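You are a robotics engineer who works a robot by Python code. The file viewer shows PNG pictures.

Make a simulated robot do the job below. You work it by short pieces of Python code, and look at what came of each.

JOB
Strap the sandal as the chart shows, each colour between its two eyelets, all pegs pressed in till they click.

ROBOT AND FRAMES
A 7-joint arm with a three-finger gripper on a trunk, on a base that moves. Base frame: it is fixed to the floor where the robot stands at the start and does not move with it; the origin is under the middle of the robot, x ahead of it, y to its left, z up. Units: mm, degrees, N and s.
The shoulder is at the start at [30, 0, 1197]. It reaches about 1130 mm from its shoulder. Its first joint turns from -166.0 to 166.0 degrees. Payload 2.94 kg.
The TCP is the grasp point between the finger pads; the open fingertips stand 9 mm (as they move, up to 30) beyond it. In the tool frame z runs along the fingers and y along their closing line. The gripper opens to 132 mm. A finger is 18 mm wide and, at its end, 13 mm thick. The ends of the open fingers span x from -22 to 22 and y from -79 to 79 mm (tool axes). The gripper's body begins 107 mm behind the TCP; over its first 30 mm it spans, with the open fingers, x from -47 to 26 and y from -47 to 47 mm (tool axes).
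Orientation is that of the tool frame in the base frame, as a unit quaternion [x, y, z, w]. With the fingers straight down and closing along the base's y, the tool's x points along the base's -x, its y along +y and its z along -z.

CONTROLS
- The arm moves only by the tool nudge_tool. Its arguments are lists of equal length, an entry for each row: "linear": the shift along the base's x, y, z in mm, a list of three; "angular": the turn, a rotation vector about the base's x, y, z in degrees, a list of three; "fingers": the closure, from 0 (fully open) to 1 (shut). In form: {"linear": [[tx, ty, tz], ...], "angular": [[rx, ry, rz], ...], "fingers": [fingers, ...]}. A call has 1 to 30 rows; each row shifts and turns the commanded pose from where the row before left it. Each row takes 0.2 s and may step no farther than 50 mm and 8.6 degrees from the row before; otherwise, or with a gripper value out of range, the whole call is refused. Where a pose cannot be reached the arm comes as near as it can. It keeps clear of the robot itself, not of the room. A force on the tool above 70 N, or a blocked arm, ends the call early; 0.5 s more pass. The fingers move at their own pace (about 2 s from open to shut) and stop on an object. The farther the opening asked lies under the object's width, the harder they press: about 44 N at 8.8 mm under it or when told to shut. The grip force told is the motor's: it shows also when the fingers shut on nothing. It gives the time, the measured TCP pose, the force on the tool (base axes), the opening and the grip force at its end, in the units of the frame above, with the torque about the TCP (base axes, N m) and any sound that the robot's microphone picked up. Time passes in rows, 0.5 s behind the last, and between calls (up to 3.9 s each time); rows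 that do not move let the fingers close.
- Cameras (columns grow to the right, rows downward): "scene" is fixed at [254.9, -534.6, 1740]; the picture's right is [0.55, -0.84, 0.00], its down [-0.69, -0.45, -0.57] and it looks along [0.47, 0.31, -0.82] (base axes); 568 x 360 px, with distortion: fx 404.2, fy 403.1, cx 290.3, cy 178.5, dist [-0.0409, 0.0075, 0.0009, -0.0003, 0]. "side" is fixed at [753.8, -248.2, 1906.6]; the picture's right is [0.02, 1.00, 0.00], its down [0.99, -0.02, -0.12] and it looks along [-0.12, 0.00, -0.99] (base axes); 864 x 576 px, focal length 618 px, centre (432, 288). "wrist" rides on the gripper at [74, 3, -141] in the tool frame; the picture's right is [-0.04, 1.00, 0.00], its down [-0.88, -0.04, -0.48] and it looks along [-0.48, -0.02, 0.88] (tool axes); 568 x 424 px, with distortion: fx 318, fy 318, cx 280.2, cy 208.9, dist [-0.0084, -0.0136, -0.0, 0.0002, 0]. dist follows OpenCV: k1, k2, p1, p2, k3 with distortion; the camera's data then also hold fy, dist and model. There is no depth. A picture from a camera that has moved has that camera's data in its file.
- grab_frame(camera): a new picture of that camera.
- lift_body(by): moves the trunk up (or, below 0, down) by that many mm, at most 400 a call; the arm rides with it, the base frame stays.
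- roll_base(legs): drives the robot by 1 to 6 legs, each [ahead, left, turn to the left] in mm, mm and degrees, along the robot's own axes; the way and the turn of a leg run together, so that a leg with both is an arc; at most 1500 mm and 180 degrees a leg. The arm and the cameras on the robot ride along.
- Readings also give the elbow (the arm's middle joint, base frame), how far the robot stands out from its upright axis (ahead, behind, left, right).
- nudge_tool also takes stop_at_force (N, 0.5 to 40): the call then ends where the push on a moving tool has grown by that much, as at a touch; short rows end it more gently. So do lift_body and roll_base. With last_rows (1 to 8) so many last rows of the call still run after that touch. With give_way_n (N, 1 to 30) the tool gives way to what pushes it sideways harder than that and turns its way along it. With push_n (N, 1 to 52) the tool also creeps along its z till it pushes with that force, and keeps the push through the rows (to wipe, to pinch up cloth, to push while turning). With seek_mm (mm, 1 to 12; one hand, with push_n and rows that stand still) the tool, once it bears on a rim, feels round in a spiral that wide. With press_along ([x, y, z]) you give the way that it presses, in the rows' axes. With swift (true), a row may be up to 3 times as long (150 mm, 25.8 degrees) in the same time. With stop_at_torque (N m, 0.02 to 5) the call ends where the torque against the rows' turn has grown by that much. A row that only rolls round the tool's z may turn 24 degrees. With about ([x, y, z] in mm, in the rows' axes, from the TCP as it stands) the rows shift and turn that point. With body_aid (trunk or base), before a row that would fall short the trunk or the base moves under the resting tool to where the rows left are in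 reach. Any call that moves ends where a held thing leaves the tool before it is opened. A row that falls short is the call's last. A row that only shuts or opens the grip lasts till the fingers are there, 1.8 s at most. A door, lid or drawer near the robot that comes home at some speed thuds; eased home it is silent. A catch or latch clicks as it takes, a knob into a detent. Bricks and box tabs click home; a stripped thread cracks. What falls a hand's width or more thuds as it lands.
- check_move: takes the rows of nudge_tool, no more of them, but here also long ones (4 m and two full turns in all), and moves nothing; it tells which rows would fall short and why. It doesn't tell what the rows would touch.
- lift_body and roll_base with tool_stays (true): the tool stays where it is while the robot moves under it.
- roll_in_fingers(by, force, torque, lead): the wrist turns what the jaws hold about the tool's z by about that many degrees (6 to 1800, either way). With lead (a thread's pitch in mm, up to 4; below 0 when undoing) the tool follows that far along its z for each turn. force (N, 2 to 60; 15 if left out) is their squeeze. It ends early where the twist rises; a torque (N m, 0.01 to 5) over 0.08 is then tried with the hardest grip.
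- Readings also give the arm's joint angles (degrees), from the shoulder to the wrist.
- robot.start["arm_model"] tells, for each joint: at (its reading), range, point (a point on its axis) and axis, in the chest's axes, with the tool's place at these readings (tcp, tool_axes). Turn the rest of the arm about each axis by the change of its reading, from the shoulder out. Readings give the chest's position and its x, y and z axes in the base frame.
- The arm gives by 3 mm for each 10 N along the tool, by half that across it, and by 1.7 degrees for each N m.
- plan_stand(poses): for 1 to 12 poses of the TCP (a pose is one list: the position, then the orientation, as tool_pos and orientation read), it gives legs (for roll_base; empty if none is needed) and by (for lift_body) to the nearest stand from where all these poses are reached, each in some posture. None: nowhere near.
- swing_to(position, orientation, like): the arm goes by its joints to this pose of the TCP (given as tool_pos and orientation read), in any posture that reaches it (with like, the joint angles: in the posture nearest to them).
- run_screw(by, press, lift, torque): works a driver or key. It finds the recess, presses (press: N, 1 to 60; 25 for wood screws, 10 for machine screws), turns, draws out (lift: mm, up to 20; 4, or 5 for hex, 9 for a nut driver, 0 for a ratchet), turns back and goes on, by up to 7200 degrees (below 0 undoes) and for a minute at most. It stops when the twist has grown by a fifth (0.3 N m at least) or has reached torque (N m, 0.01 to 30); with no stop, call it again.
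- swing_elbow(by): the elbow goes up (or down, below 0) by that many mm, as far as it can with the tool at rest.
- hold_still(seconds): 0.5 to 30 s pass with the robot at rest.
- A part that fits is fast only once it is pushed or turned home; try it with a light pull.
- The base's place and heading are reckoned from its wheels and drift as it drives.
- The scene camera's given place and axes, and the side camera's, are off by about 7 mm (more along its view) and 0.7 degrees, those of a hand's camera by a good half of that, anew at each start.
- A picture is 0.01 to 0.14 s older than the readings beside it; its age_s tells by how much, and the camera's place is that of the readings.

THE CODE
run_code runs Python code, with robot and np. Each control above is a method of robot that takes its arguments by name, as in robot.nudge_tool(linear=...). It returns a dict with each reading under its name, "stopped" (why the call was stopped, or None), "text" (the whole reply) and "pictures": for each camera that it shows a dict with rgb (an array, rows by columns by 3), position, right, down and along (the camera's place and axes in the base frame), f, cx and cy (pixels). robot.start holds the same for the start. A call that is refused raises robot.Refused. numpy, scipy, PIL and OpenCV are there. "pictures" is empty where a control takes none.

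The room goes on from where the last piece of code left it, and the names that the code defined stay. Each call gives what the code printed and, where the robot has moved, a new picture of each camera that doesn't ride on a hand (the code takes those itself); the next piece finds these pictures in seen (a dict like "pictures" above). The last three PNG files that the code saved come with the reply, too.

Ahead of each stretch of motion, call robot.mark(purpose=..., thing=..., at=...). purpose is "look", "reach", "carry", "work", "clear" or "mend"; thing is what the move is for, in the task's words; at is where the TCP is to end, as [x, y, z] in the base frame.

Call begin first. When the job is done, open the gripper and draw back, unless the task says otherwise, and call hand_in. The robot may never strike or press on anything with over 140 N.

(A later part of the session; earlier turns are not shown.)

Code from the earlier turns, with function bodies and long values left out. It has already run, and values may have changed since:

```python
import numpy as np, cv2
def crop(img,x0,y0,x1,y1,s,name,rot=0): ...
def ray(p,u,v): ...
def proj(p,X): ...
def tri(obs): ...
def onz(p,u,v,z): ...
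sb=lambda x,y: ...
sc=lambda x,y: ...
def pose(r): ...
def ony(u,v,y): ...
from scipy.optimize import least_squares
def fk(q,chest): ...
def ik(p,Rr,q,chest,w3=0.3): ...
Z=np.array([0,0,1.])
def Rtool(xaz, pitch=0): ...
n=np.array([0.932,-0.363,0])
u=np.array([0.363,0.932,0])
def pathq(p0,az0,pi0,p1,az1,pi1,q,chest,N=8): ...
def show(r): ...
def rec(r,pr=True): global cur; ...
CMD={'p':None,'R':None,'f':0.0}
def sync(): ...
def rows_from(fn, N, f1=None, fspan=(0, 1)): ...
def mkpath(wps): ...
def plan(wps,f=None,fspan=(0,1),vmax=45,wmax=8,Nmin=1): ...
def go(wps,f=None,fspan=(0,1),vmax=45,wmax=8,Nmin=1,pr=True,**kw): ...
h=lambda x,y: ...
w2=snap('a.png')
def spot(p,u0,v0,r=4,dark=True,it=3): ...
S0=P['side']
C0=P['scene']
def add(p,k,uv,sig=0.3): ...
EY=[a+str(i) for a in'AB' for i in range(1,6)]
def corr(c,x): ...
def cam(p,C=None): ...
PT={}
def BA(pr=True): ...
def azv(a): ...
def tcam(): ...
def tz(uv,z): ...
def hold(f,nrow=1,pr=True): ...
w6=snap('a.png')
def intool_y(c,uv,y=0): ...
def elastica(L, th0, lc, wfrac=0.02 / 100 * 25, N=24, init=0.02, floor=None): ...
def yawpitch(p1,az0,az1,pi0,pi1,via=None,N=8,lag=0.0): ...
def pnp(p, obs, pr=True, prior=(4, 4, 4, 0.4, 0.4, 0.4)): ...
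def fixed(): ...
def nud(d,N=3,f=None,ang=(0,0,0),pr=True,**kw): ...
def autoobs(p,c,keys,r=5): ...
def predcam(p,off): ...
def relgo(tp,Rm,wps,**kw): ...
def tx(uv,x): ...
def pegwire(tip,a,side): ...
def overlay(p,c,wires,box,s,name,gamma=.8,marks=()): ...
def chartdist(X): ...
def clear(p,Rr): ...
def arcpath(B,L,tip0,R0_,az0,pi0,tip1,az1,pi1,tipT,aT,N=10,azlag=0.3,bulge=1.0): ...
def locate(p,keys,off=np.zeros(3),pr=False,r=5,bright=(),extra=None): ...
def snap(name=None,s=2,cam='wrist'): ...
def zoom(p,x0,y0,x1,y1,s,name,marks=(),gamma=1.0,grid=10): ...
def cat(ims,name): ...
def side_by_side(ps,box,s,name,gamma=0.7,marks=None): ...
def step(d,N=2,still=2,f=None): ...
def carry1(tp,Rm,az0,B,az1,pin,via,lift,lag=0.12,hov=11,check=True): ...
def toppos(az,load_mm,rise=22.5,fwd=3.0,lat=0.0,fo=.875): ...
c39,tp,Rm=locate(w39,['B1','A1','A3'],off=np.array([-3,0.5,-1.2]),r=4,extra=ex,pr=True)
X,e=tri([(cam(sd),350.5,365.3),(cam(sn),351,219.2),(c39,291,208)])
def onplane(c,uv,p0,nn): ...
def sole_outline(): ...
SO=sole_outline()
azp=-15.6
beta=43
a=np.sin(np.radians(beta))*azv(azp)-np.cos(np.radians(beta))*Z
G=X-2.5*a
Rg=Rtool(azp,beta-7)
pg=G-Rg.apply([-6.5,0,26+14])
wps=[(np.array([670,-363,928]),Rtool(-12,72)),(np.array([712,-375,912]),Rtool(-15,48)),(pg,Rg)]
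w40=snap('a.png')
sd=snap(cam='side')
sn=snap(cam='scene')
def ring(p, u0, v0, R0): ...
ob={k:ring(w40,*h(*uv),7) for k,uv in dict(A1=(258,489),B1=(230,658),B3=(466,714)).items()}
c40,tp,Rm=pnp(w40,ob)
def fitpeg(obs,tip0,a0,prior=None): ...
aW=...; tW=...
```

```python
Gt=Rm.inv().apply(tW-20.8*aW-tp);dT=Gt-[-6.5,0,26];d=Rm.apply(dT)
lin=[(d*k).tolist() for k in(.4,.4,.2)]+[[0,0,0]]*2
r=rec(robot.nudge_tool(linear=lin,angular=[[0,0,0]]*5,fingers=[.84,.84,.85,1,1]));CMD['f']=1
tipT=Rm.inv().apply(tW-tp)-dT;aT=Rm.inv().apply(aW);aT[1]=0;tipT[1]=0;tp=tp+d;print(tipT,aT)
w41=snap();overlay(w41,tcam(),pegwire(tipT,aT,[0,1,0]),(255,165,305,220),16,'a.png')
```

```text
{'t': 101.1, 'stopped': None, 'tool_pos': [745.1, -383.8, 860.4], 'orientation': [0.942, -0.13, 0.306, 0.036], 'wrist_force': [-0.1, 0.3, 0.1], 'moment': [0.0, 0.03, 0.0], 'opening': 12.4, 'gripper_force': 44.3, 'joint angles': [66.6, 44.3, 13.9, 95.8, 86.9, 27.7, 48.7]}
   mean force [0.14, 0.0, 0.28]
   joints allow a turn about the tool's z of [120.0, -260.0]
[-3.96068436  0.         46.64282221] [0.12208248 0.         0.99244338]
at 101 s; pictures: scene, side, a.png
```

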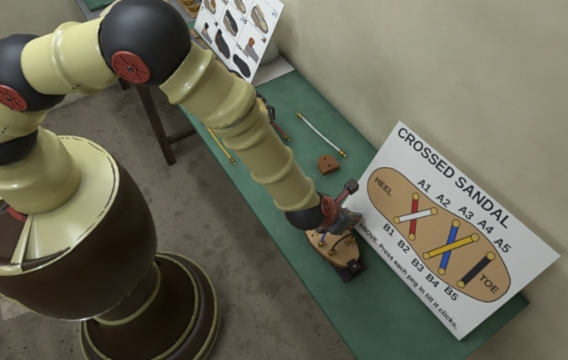

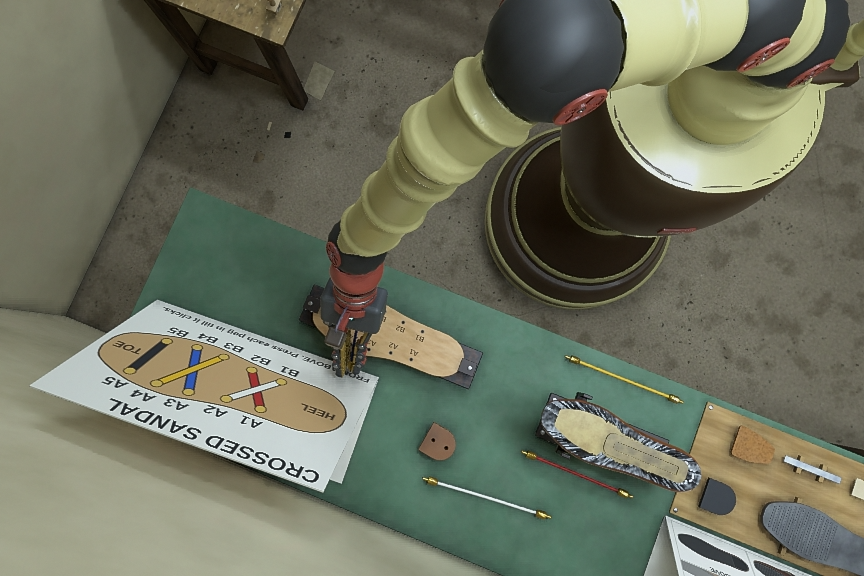

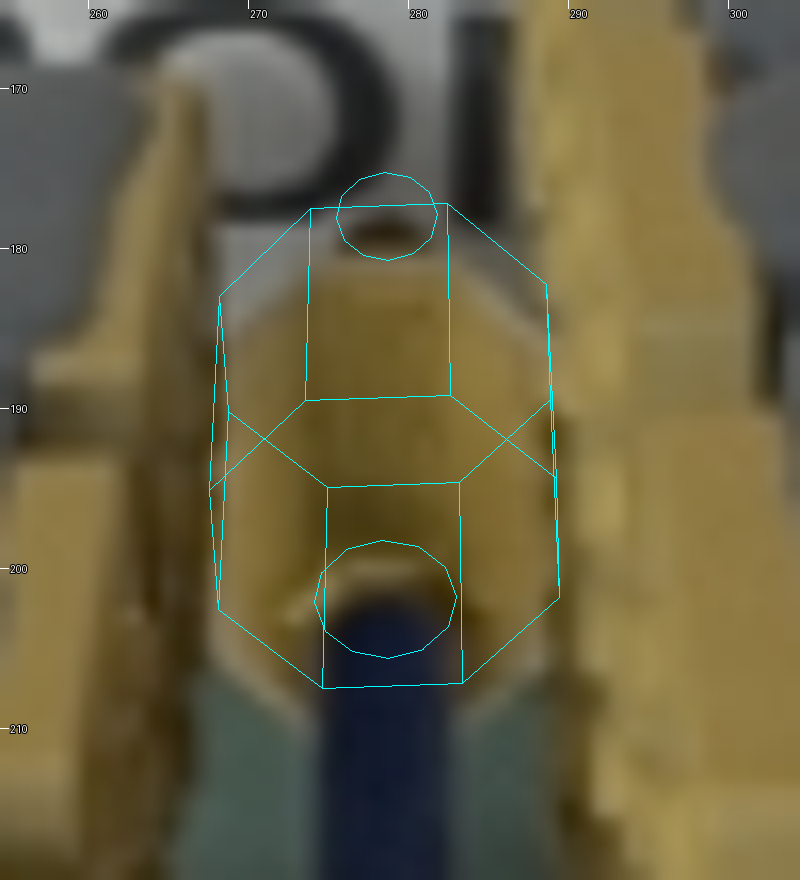

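```python
tipT=np.array([-5.85,-0.1,46.6]);mis=7
def tipwps(L): return [(np.array(t,float)-Rtool(az_,pi_).apply(tipT),Rtool(az_,pi_)) for t,az_,pi_ in L]
wps=tipwps([([758,-383,840],-12,24),([743,-368,849],-5,8),(PT['A3']+[0,0,11],1.5,-mis)])
print([clear(*w_) for w_ in wps])
robot.mark(purpose='carry',thing='blue strap, second peg to A3',at=wps[-1][0].tolist())
r=relgo(tp,Rm,wps,wmax=7)
w42=snap('a.png');overlay(w42,tcam(),pegwire(tipT,aT,[0,1,0]),(250,150,305,220),12,'b.png')
```

```text
[(np.float64(17.0), np.float64(849.0)), (np.float64(28.0), np.float64(863.0)), (np.float64(33.0), np.float64(856.0))]
{'t': 103.5, 'stopped': None, 'tool_pos': [743.0, -356.7, 887.0], 'orientation': [0.998, 0.014, -0.064, -0.002], 'wrist_force': [-0.2, -0.3, -0.4], 'moment': [0.03, -0.01, 0.01], 'opening': 12.4, 'gripper_force': 44.0, 'joint angles': [52.9, 53.9, -3.5, 87.1, -8.0, 46.9, 131.3]}
   joints allow a turn about the tool's z of [40.0, -300.0]
  rows 9 err [ 3.9 -1.4 -1.1] [0.32 0.34 0.09]
at 103 s; pictures: scene, side, a.png, b.png
```

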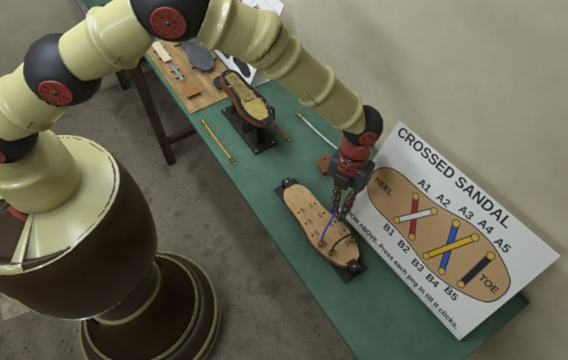

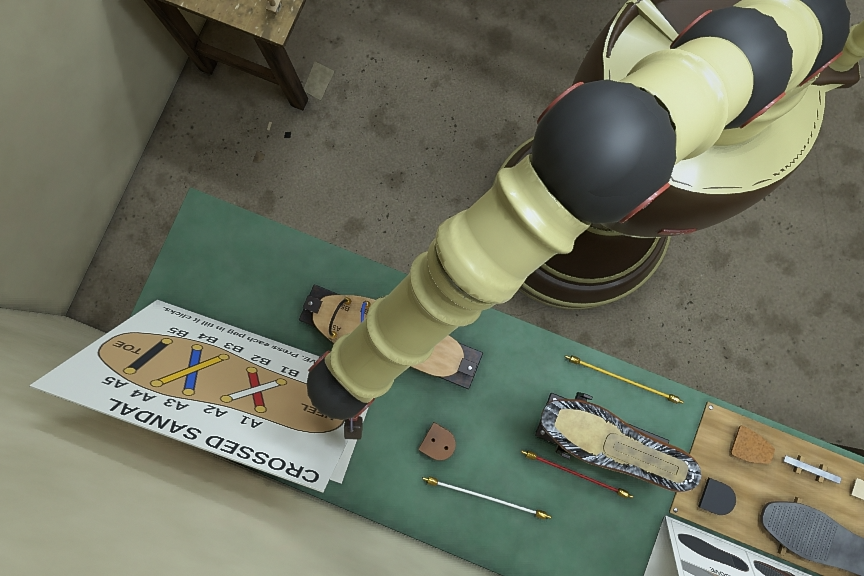

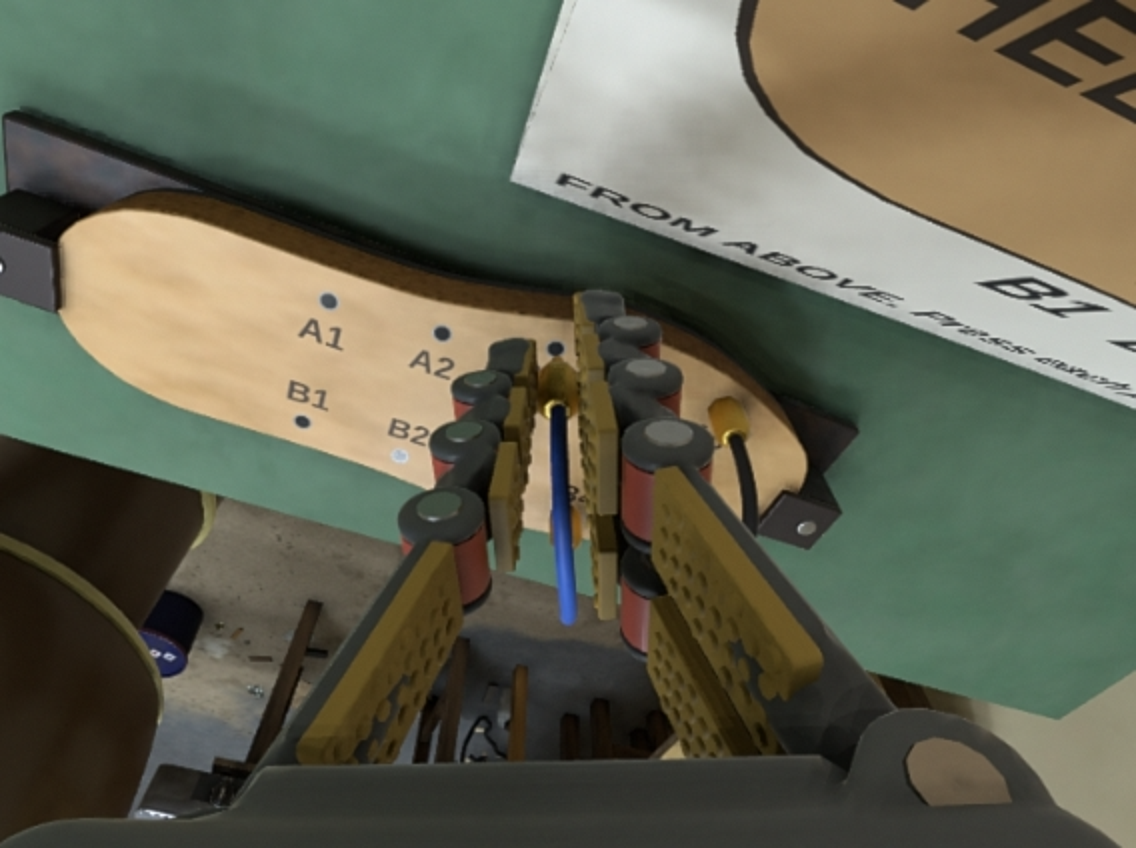

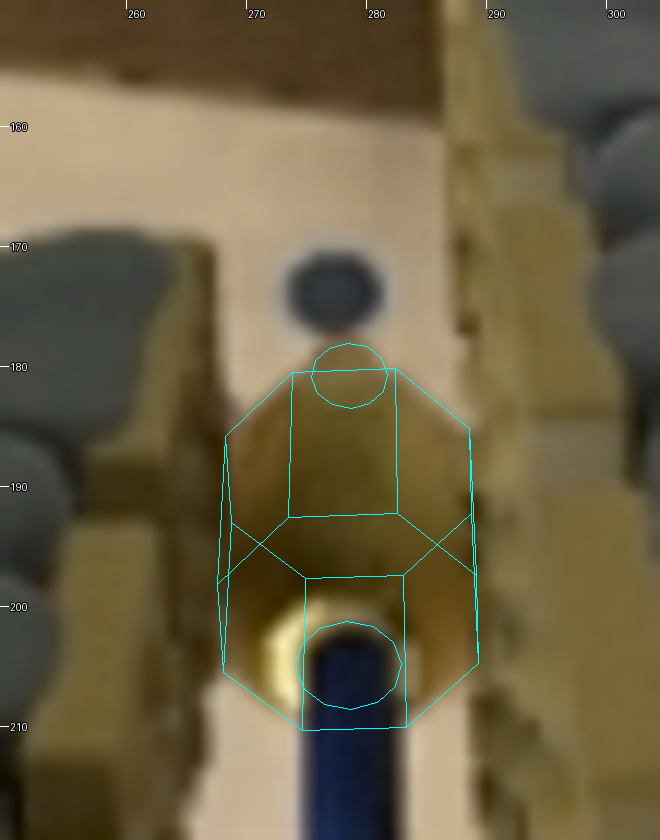

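```python
ob={k:ring(w42,*h(*uv),7) for k,uv in dict(A1=(329,300),A2=(442,333),B1=(302,421),B2=(400,456)).items()};ob['A3']=(277.5,173.8)
c_,tp,Rm=pnp(w42,ob)
tipT=np.array([-5.5,-0.2,46.6]);d=PT['A3']-(tp+Rm.apply(tipT));print(d,Rm.apply(aT))
def press2(d,A,name,extra=6.5):
    dz=-d[2];dxy=d*[1,1,0]
    lin=[(dxy*.6+[0,0,-(dz-2)*.5]).tolist(),(dxy*.4+[0,0,-(dz-2)*.5]).tolist(),[0,0,-2]]+[[0,0,-(11.2+extra)/5]]*5+[[0,0,0]]
    robot.mark(purpose='work',thing=name,at=(tp+d+[0,0,-11]).tolist())
    return rec(robot.nudge_tool(linear=lin,angular=[[0,0,0]]*len(lin),fingers=[1]*len(lin),stop_at_force=22))
r=press2(d,'A3','blue strap, press second peg home in A3')
w43=snap('a.png')
cp=cam(w43);cp['position']=cp['position']+c_['position']-cam(w42)['position']
ob={k:ring(w43,*proj(cp,PT[k])[0],7.5) for k in('A1','A2','B1','B2')}
c_,tp,Rm=pnp(w43,ob);print('A3 - tip',PT['A3']-(tp+Rm.apply(tipT)))
overlay(w43,c_,pegwire(PT['A3']-[0,0,11],-Z,Rm.apply([0,1,0]))[:24],(255,165,305,220),14,'b.png')
```

```text
pnp [-2.54  0.1  -0.31 -0.03  0.06 -0.15] sd [0.87 1.03 0.85 0.27 0.27 0.14] res {'A1': [-0.0, 0.0], 'A2': [0.1, -0.2], 'B1': [-0.1, 0.0], 'B2': [0.1, -0.0], 'A3': [-0.1, 0.1]} 
 map-minus-reading at TCP [-1.54  0.48  1.73]
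[ -2.45804885   0.7782713  -11.64041078] [-0.00595882  0.00062376 -0.99990604]
{'t': 105.4, 'stopped': None, 'tool_pos': [740.7, -355.9, 863.6], 'orientation': [0.998, 0.014, -0.066, -0.003], 'wrist_force': [-1.3, 3.6, 11.3], 'moment': [0.15, 0.14, -0.04], 'opening': 12.4, 'gripper_force': 44.0, 'joint angles': [53.0, 55.9, -2.7, 85.9, -8.3, 45.7, 131.5]}
   joints allow a turn about the tool's z of [40.0, -300.0]
   heard snap
pnp [-1.91  0.03  1.8   0.01 -0.06  0.07] sd [0.72 0.91 1.04 0.29 0.27 0.14] res {'A1': [-0.1, 0.1], 'A2': [0.1, -0.0], 'B1': [0.0, -0.1], 'B2': [0.0, 0.0]} 
 map-minus-reading at TCP [-1.24  0.24  1.95]
A3 - tip [-0.31281622 -0.01003619 11.50431235]
at 105 s; pictures: scene, side, a.png, b.png
```

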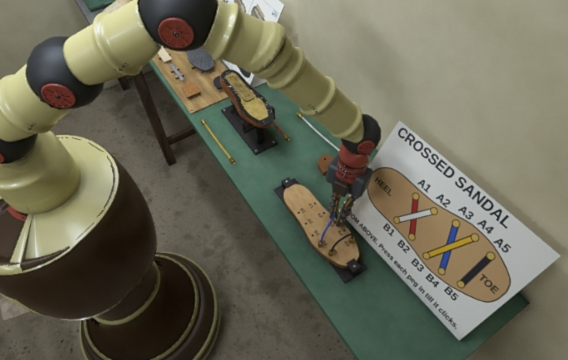

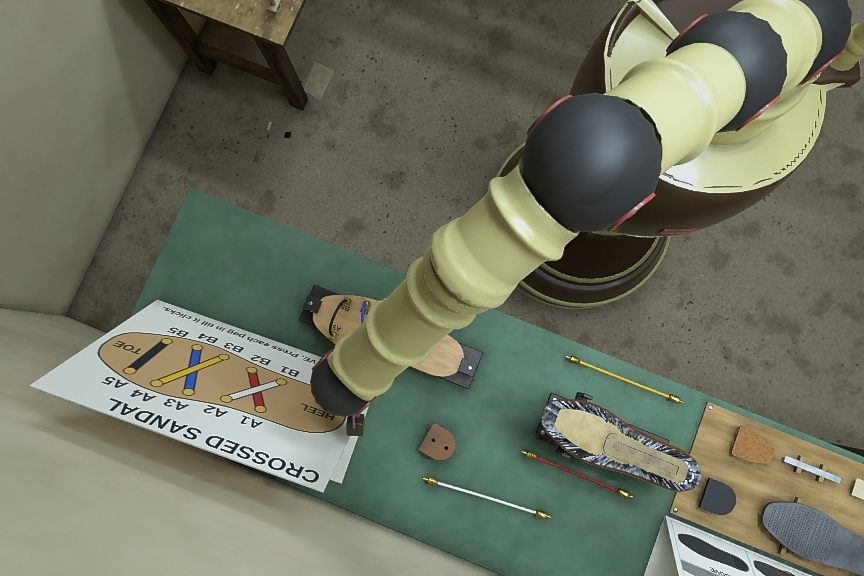

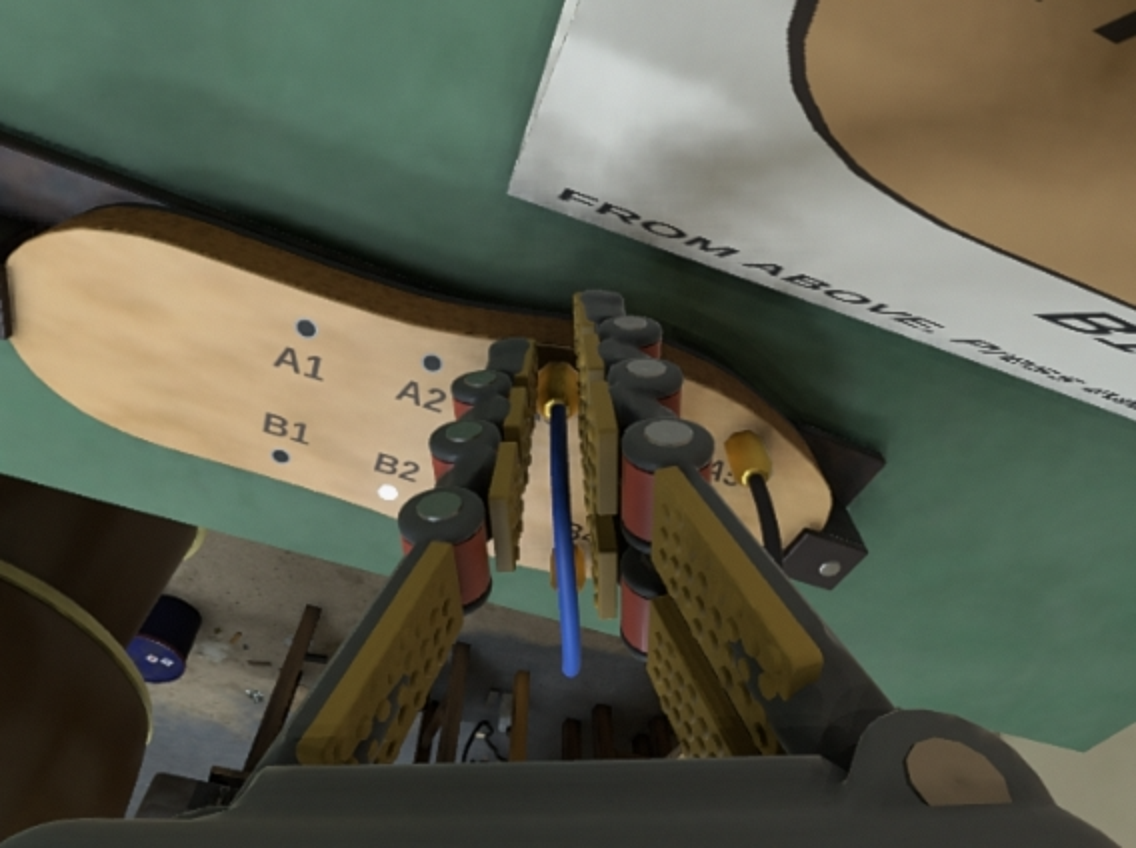

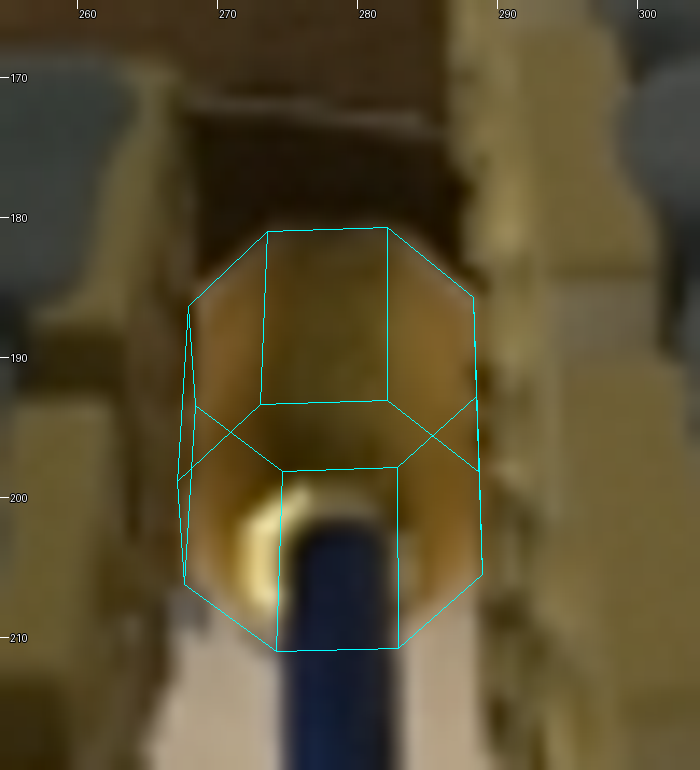

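```python
robot.mark(purpose='clear',thing='blue strap',at=(tp+[4,0,72]).tolist())
r=rec(robot.nudge_tool(linear=[[0,0,5],[0,0,0]],angular=[[0,0,0]]*2,fingers=[1,.85]));CMD['f']=.85
tp=tp+[0,0,-1.5]
Rg=Rtool(-21,0);pB5=PT['B5']+[0,0,9.8]-Rg.apply([-6.5,0,26])
wps=[(tp+[4,0,40],None),(tp+[-10,-4,76],Rtool(-3,-5)),(pB5+[12,-3,76],Rtool(-18,-1)),(pB5+[0,0,62],Rg)]
robot.mark(purpose='reach',thing='black strap, peg in B5, to check that it has clicked',at=pB5.tolist())
r=relgo(tp,Rm,wps,f=.86)
w44=snap('a.png')
```

```text
{'t': 107.0, 'stopped': None, 'tool_pos': [740.1, -356.3, 865.8], 'orientation': [0.998, 0.014, -0.066, -0.003], 'wrist_force': [0.7, 0.0, 0.4], 'moment': [0.03, 0.03, 0.02], 'opening': 20.0, 'gripper_force': 0.0, 'joint angles': [53.0, 55.3, -2.5, 86.4, -8.3, 45.5, 131.6]}
   joints allow a turn about the tool's z of [40.0, -300.0]
{'t': 108.6, 'stopped': None, 'tool_pos': [649.9, -392.9, 929.2], 'orientation': [0.983, -0.181, 0.0, 0.0], 'wrist_force': [0.6, 0.5, -0.1], 'moment': [0.0, -0.01, -0.01], 'opening': 20.0, 'gripper_force': 0.1, 'joint angles': [63.7, 45.5, -1.1, 93.4, 0.1, 41.9, 137.1]}
   joints allow a turn about the tool's z of [30.0, -310.0]
  rows 6 err [ 0.3  0.2 -0.2] [0.   0.   0.13]
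at 109 s; pictures: scene, side, a.png
```

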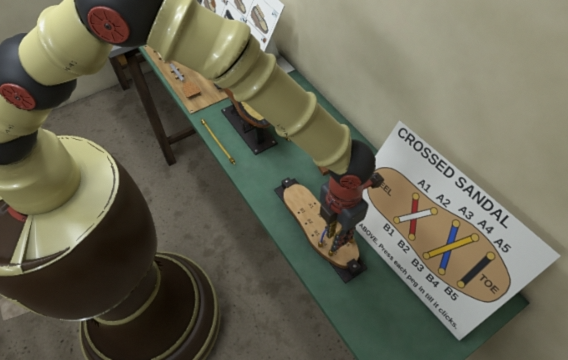

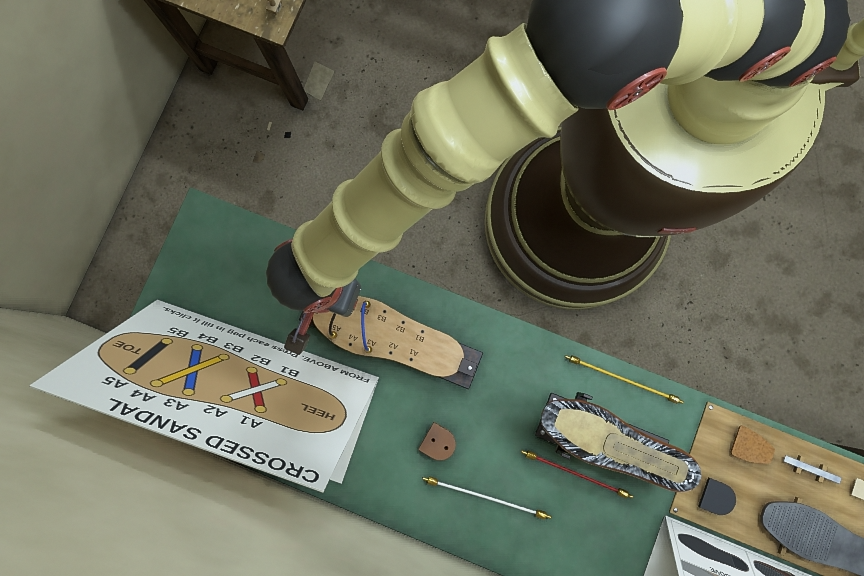

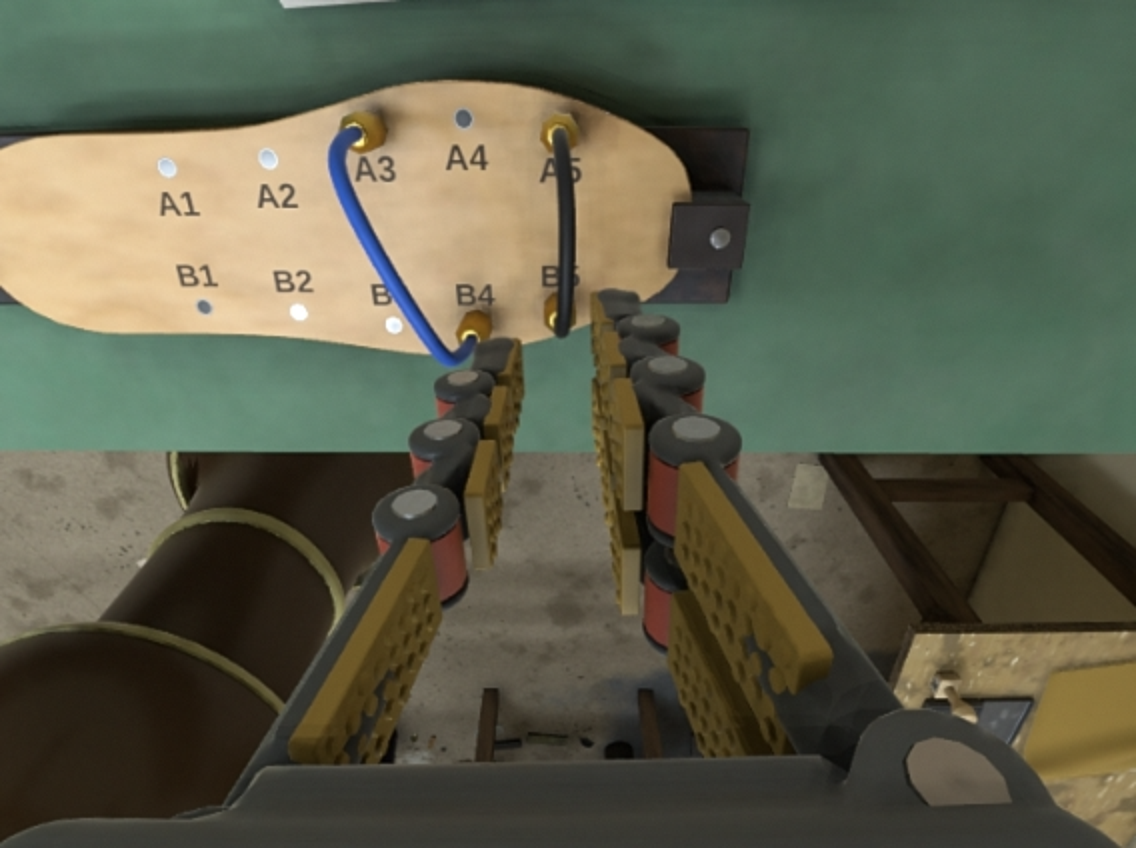

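```python
def rloc(p,keys,off=np.array([-1.5,.5,0]),extra=None,pr=False,k=1.75):
    c=predcam(p,off)
    for it in range(2):
        ob={q:ring(p,*proj(c,PT[q])[0],k*318*2.9/((PT[q]-c['position'])@c['along'])) for q in keys};ob.update(extra or {})
        c,tp,Rm=pnp(p,ob,pr and it==1)
    e=np.abs(proj(c,np.array([PT[q] for q in keys]))-np.array([ob[q] for q in keys])).max(1)
    print('  rloc res',dict(zip(keys,e.round(1).tolist())),'off',(c['position']-cam(p)['position']).round(1));return c,tp,Rm
c44,tp,Rm=rloc(w44,['A1','A2','A4','B1','B2'])
pB5=PT['B5']+[0,0,9.8]-Rm.apply([-6.5,0,26]);print(pB5-tp)
r=relgo(tp,Rm,[(pB5+[0,0,28]+Rm.apply([0,1,0]),None),(pB5,None)],f=.865,vmax=20)
w45=snap();c45,tp,Rm=rloc(w45,['A1','A2','A4','B1','B2'],off=c44['position']-cam(w44)['position']);print('B5 in tool',Rm.inv().apply(PT['B5']-tp))
overlay(w45,c45,pegwire(PT['B5']-[0,0,11],-Z,Rm.apply([0,1,0]))[:24],(200,130,340,240),7,'b.png')
```

```text
rloc res {'A1': 0.0, 'A2': 0.0, 'A4': 0.0, 'B1': 0.1, 'B2': 0.0} off [-2.   0.6  0.4]
[  0.53886583  -0.43471856 -62.81441119]
{'t': 109.9, 'stopped': None, 'tool_pos': [650.5, -395.0, 867.4], 'orientation': [0.984, -0.18, 0.0, 0.001], 'wrist_force': [0.0, -0.6, 0.1], 'moment': [0.0, -0.01, 0.02], 'opening': 17.9, 'gripper_force': 0.0, 'joint angles': [63.7, 50.1, 1.3, 91.5, 0.1, 36.9, 137.0]}
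   joints allow a turn about the tool's z of [30.0, -310.0]
  rows 4 err [ 0.8 -1.9  0. ] [-0.1  -0.17  0.11]
  rloc res {'A1': 0.0, 'A2': 0.1, 'A4': 0.0, 'B1': 0.1, 'B2': 0.0} off [-0.7 -0.2  0.9]
B5 in tool [-5.94400185 -0.50925229 36.17102797]
at 110 s; pictures: scene, side, b.png
```

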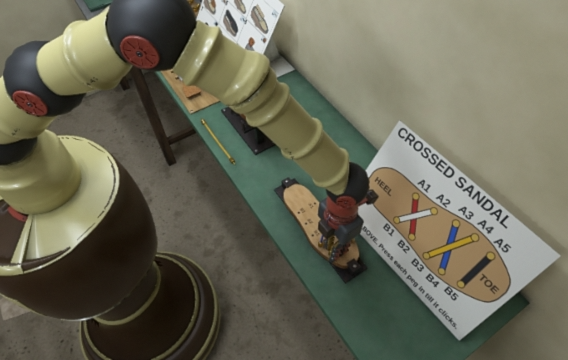

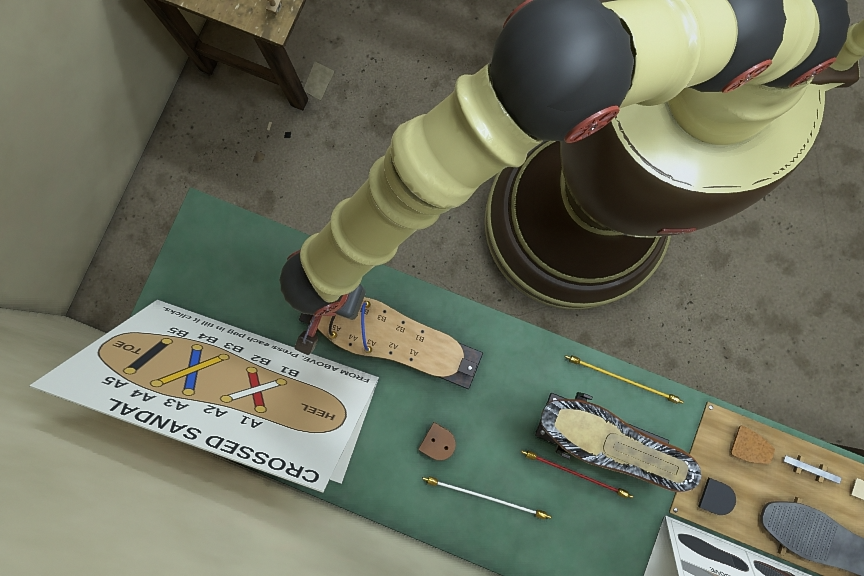

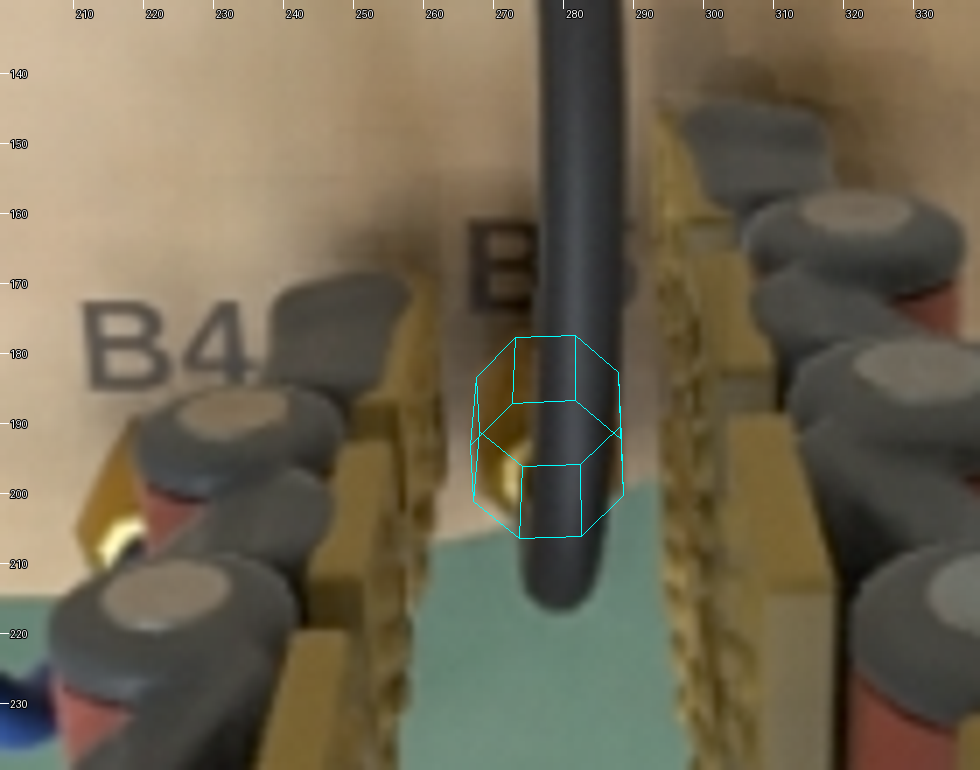

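```python
r=rec(robot.nudge_tool(linear=[Rm.apply([0,-.4,0]).tolist(),[0,0,0]],angular=[[0,0,0]]*2,fingers=[1,1]));CMD['f']=1
robot.mark(purpose='work',thing='black strap, pull on the peg in B5',at=(tp+[0,0,2]).tolist())
off=c45['position']-cam(w45)['position']
for d in([0,0,4.5],[0,0,4.5]):
    r=step(d,2,2)
    w_=snap();c_,tp,Rm=rloc(w_,['A1','A2','A4','B1','B2'],off=off);print('   B5 in tool',Rm.inv().apply(PT['B5']-tp).round(2))
    if r.get('heard') or Rm.inv().apply(PT['B5']-tp)[2]>39: break
zoom(w_,240,150,320,230,10,'b.png',proj(c_,[PT['B5']]),.8)
```

```text
{'t': 111.3, 'stopped': None, 'tool_pos': [650.6, -394.7, 867.3], 'orientation': [0.984, -0.18, 0.0, 0.0], 'wrist_force': [-0.7, -0.5, -0.5], 'moment': [-0.01, 0.01, 0.0], 'opening': 12.1, 'gripper_force': 44.0, 'joint angles': [63.7, 50.1, 1.3, 91.5, 0.0, 37.0, 137.1]}
   joints allow a turn about the tool's z of [30.0, -310.0]
112.2 F [-1.0, -0.6, -9.7] [-1.34, -0.76, -9.69] M [-0.05, 0.0, 0.0] None None
  rloc res {'A1': 0.0, 'A2': 0.0, 'A4': 0.0, 'B1': 0.1, 'B2': 0.1} off [-3.1  0.3  1. ]
   B5 in tool [-5.92 -0.04 36.68]
113.7 F [0.3, 0.1, -0.3] [-0.36, 0.18, 0.23] M [-0.02, -0.02, -0.01] pop None
  rloc res {'A1': 0.1, 'A2': 0.0, 'A4': 0.0, 'B1': 0.1, 'B2': 0.0} off [-1.7  0.1  0.9]
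   B5 in tool [-6.92 -0.1  45.64]
at 114 s; pictures: scene, side, b.png
```

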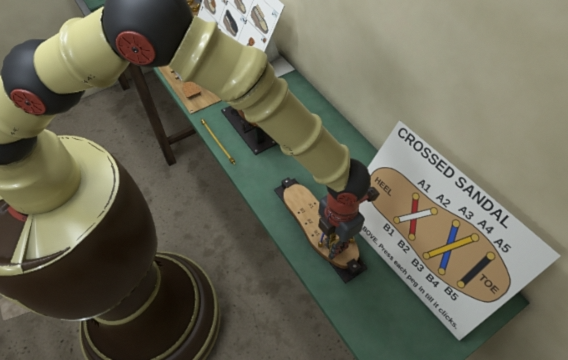

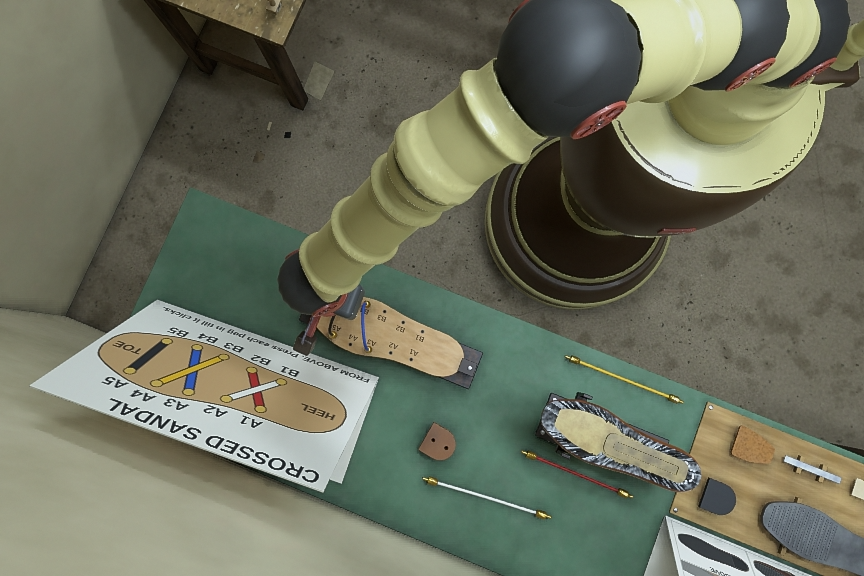

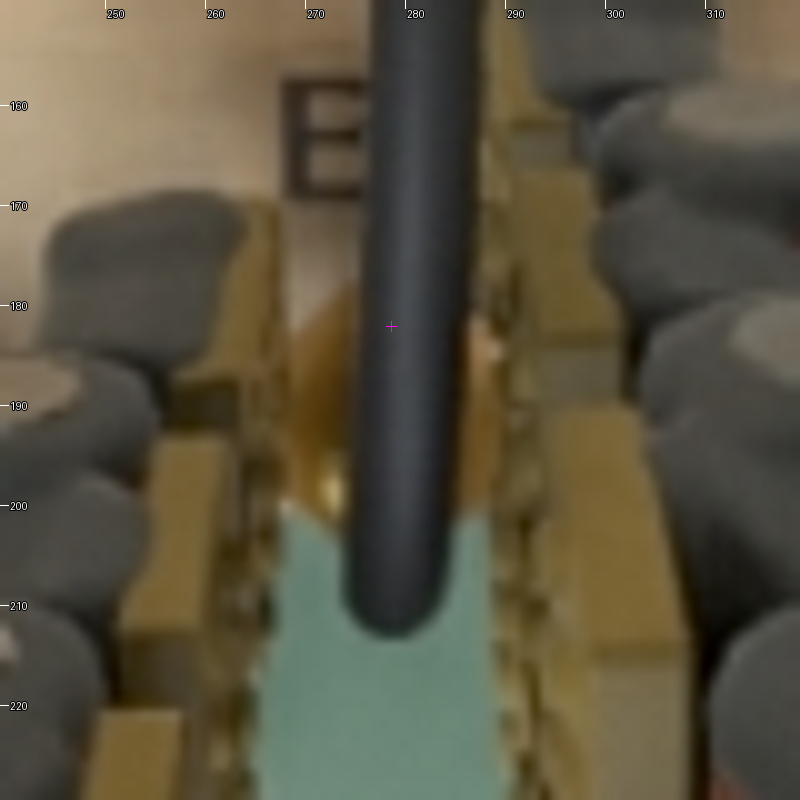

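```python
robot.mark(purpose='work',thing='black strap, press peg home in B5',at=(tp+[0,0,-9.5]).tolist())
lin=[(Rm.apply([-.5,0,0])+[0,0,-2]).tolist()]+[[0,0,-3.6]]*4+[[0,0,0]]
r=rec(robot.nudge_tool(linear=lin,angular=[[0,0,0]]*len(lin),fingers=[1]*len(lin),stop_at_force=22))
w46=snap();c_,tp,Rm=rloc(w46,['A1','A2','A4','B1','B2'],off=off);print('   B5 in tool',Rm.inv().apply(PT['B5']-tp).round(2))
overlay(w46,c_,pegwire(PT['B5']-[0,0,11],-Z,Rm.apply([0,1,0]))[:24],(255,165,305,220),12,'b.png')
cs0=cam(S0)
Y0=[onz(cs0,*sb(853,290),806),onz(cs0,*sb(897,305),806)];print(Y0,np.degrees(np.arctan2(*(Y0[1]-Y0[0])[[1,0]])))
zoom(S0,555,345,605,380,18,'a.png',proj(cs0,Y0))
```

```text
{'t': 115.1, 'stopped': None, 'tool_pos': [650.3, -394.8, 868.1], 'orientation': [0.984, -0.18, 0.0, -0.001], 'wrist_force': [0.6, 2.9, 18.3], 'moment': [0.15, 0.01, -0.02], 'opening': 12.1, 'gripper_force': 44.3, 'joint angles': [63.8, 50.5, 1.4, 90.7, 0.3, 37.3, 136.8]}
   joints allow a turn about the tool's z of [30.0, -310.0]
   heard snap
  rloc res {'A1': 0.0, 'A2': 0.0, 'A4': 0.0, 'B1': 0.1, 'B2': 0.1} off [-2.9  0.9  1.4]
   B5 in tool [-6.5  -0.17 36.26]
[array([747.57100563, -15.07106907, 806.        ]), array([756.86948045,  10.21509882, 806.        ])] 69.81002614160253
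at 115 s; pictures: scene, side, b.png, a.png
```

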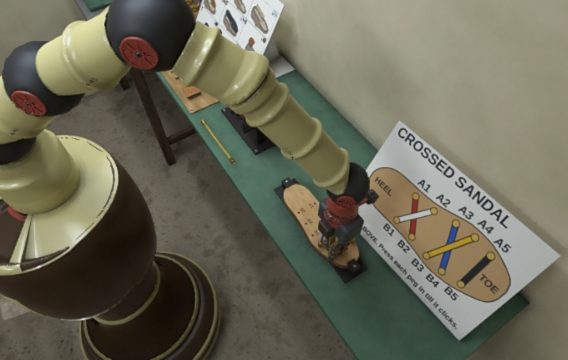

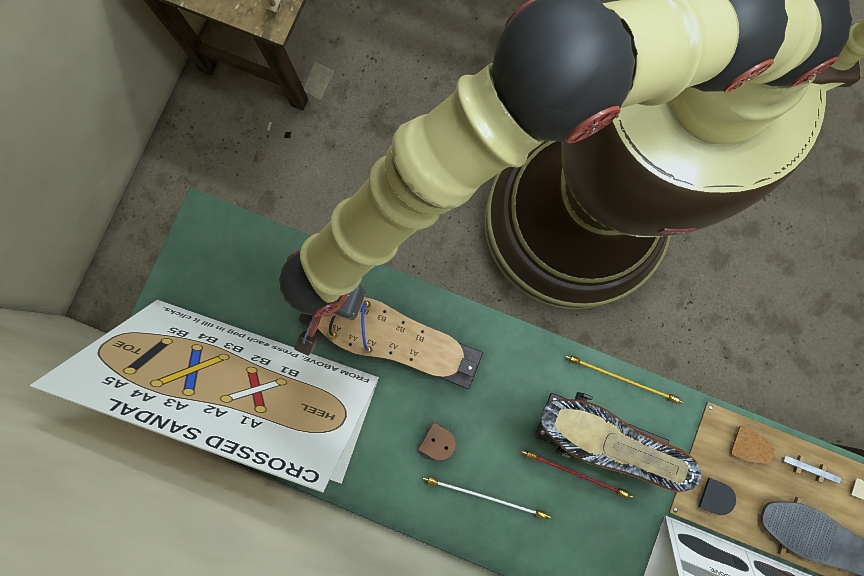

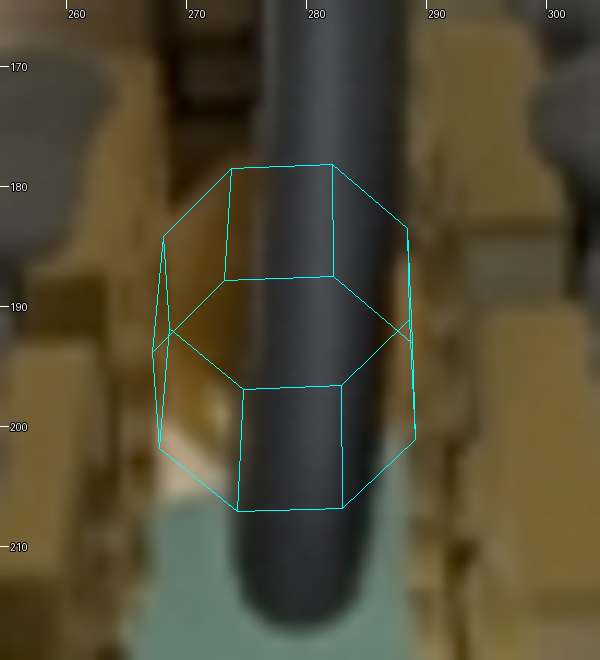

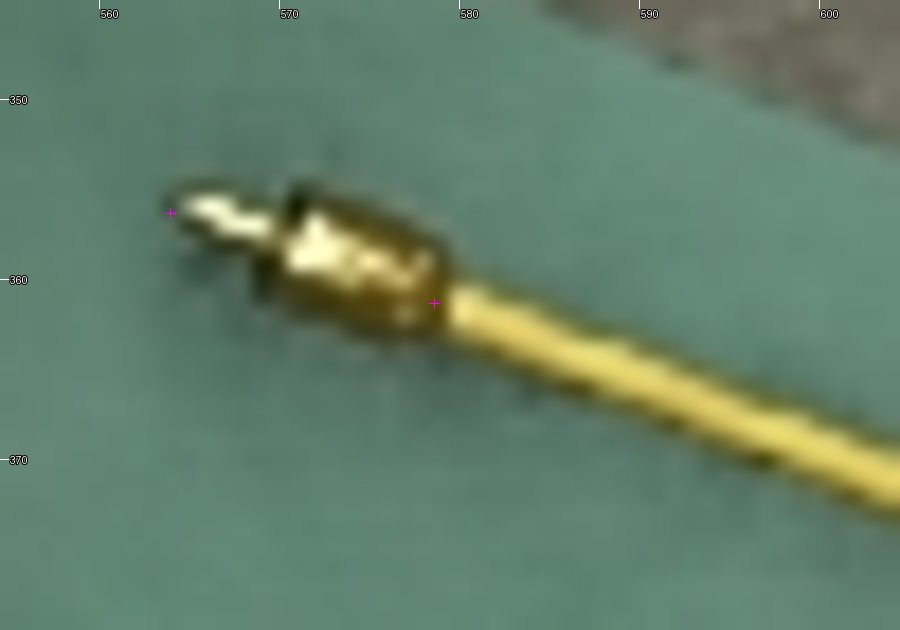

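```python
cat([zoom(S0,525,380,660,500,6,None),zoom(C0,205,60,300,160,6,None)],'a.png')
cat([zoom(w6,390,0,568,170,4,None,gamma=.7),zoom(w2,370,0,568,110,4,None,gamma=.6)],'b.png')
for uv in[(541,415),(548,402),(560,398),(580,400),(600,406),(620,418),(545,432),(560,444),(580,455),(600,463),(630,472)]:
    X=onz(cs0,*uv,928);print(uv,round(X@n),round(X@u))
for nm,X in(('yel',Y0[0]),('red',PT['red0t']),('wh0',PT['wh0t'])):print(nm,X@n,X@u)
```

```text
(541, 415) 810 229
(548, 402) 787 232
(560, 398) 775 248
(580, 400) 767 278
(600, 406) 766 310
(620, 418) 772 344
(545, 432) 832 243
(560, 444) 841 270
(580, 455) 846 304
(600, 463) 847 336
(630, 472) 844 384
yel 702.2069753185557 257.3220386704972
red 881.5401329474226 238.3494812376617
wh0 982.0377044487623 94.27040220017972
at 115 s; pictures: a.png, b.png
```

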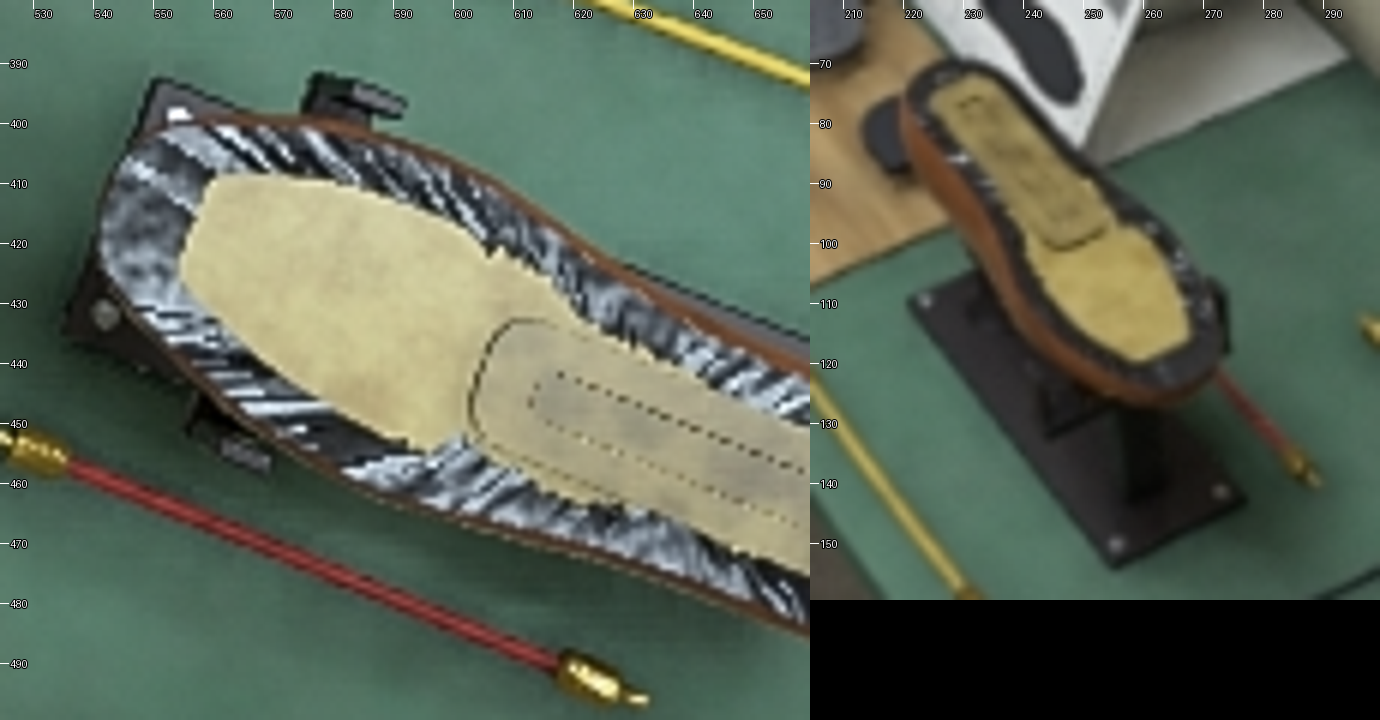

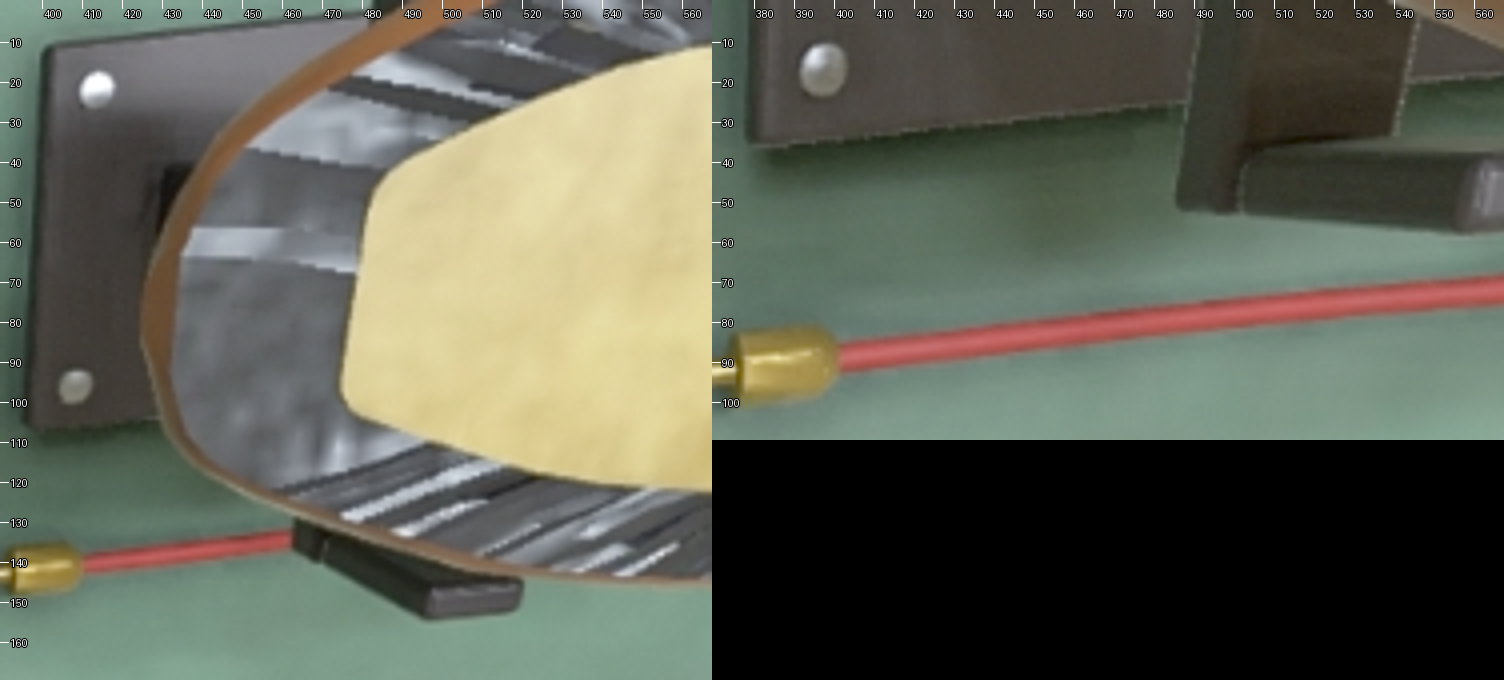

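```python
robot.mark(purpose='clear',thing='black strap',at=(tp+[0,0,72]).tolist())
r=rec(robot.nudge_tool(linear=[[0,0,6.5],[0,0,0]],angular=[[0,0,0]]*2,fingers=[1,.865]),False);CMD['f']=.865
az=68.5;tb=np.array([747.3,-15.3,806]);g=tb+29.3*azv(az);g[2]=843
r=relgo(tp,Rm,[(tp+Rm.apply([0,1,-35]),None),(tp+[0,3,74],None)],Nmin=3,pr=False)
robot.mark(purpose='reach',thing='yellow strap, first peg',at=g.tolist())
r=go([([670,-290,950],Rtool(10)),([722,-70,930],Rtool(60)),(g+[-4,0,45],Rtool(az)),(g,None)],f=.83)
w47=snap('a.png');zoom(w47,240,160,320,240,10,'c.png',proj(cam(w47),[tb]))
```

```text
{'t': 121.8, 'stopped': None, 'tool_pos': [756.4, 11.9, 842.3], 'orientation': [0.827, 0.562, 0.0, -0.001], 'wrist_force': [-0.4, -0.7, 0.4], 'moment': [0.02, 0.03, 0.0], 'opening': 21.8, 'gripper_force': 0.0, 'joint angles': [25.1, 29.9, 17.6, 119.7, 0.6, 12.5, 86.0]}
   joints allow a turn about the tool's z of [90.0, -260.0]
  rows 17 err [-1.6 -0.1 -0.7] [ 0.09  0.06 -0.1 ]
at 122 s; pictures: scene, side, a.png, c.png
```

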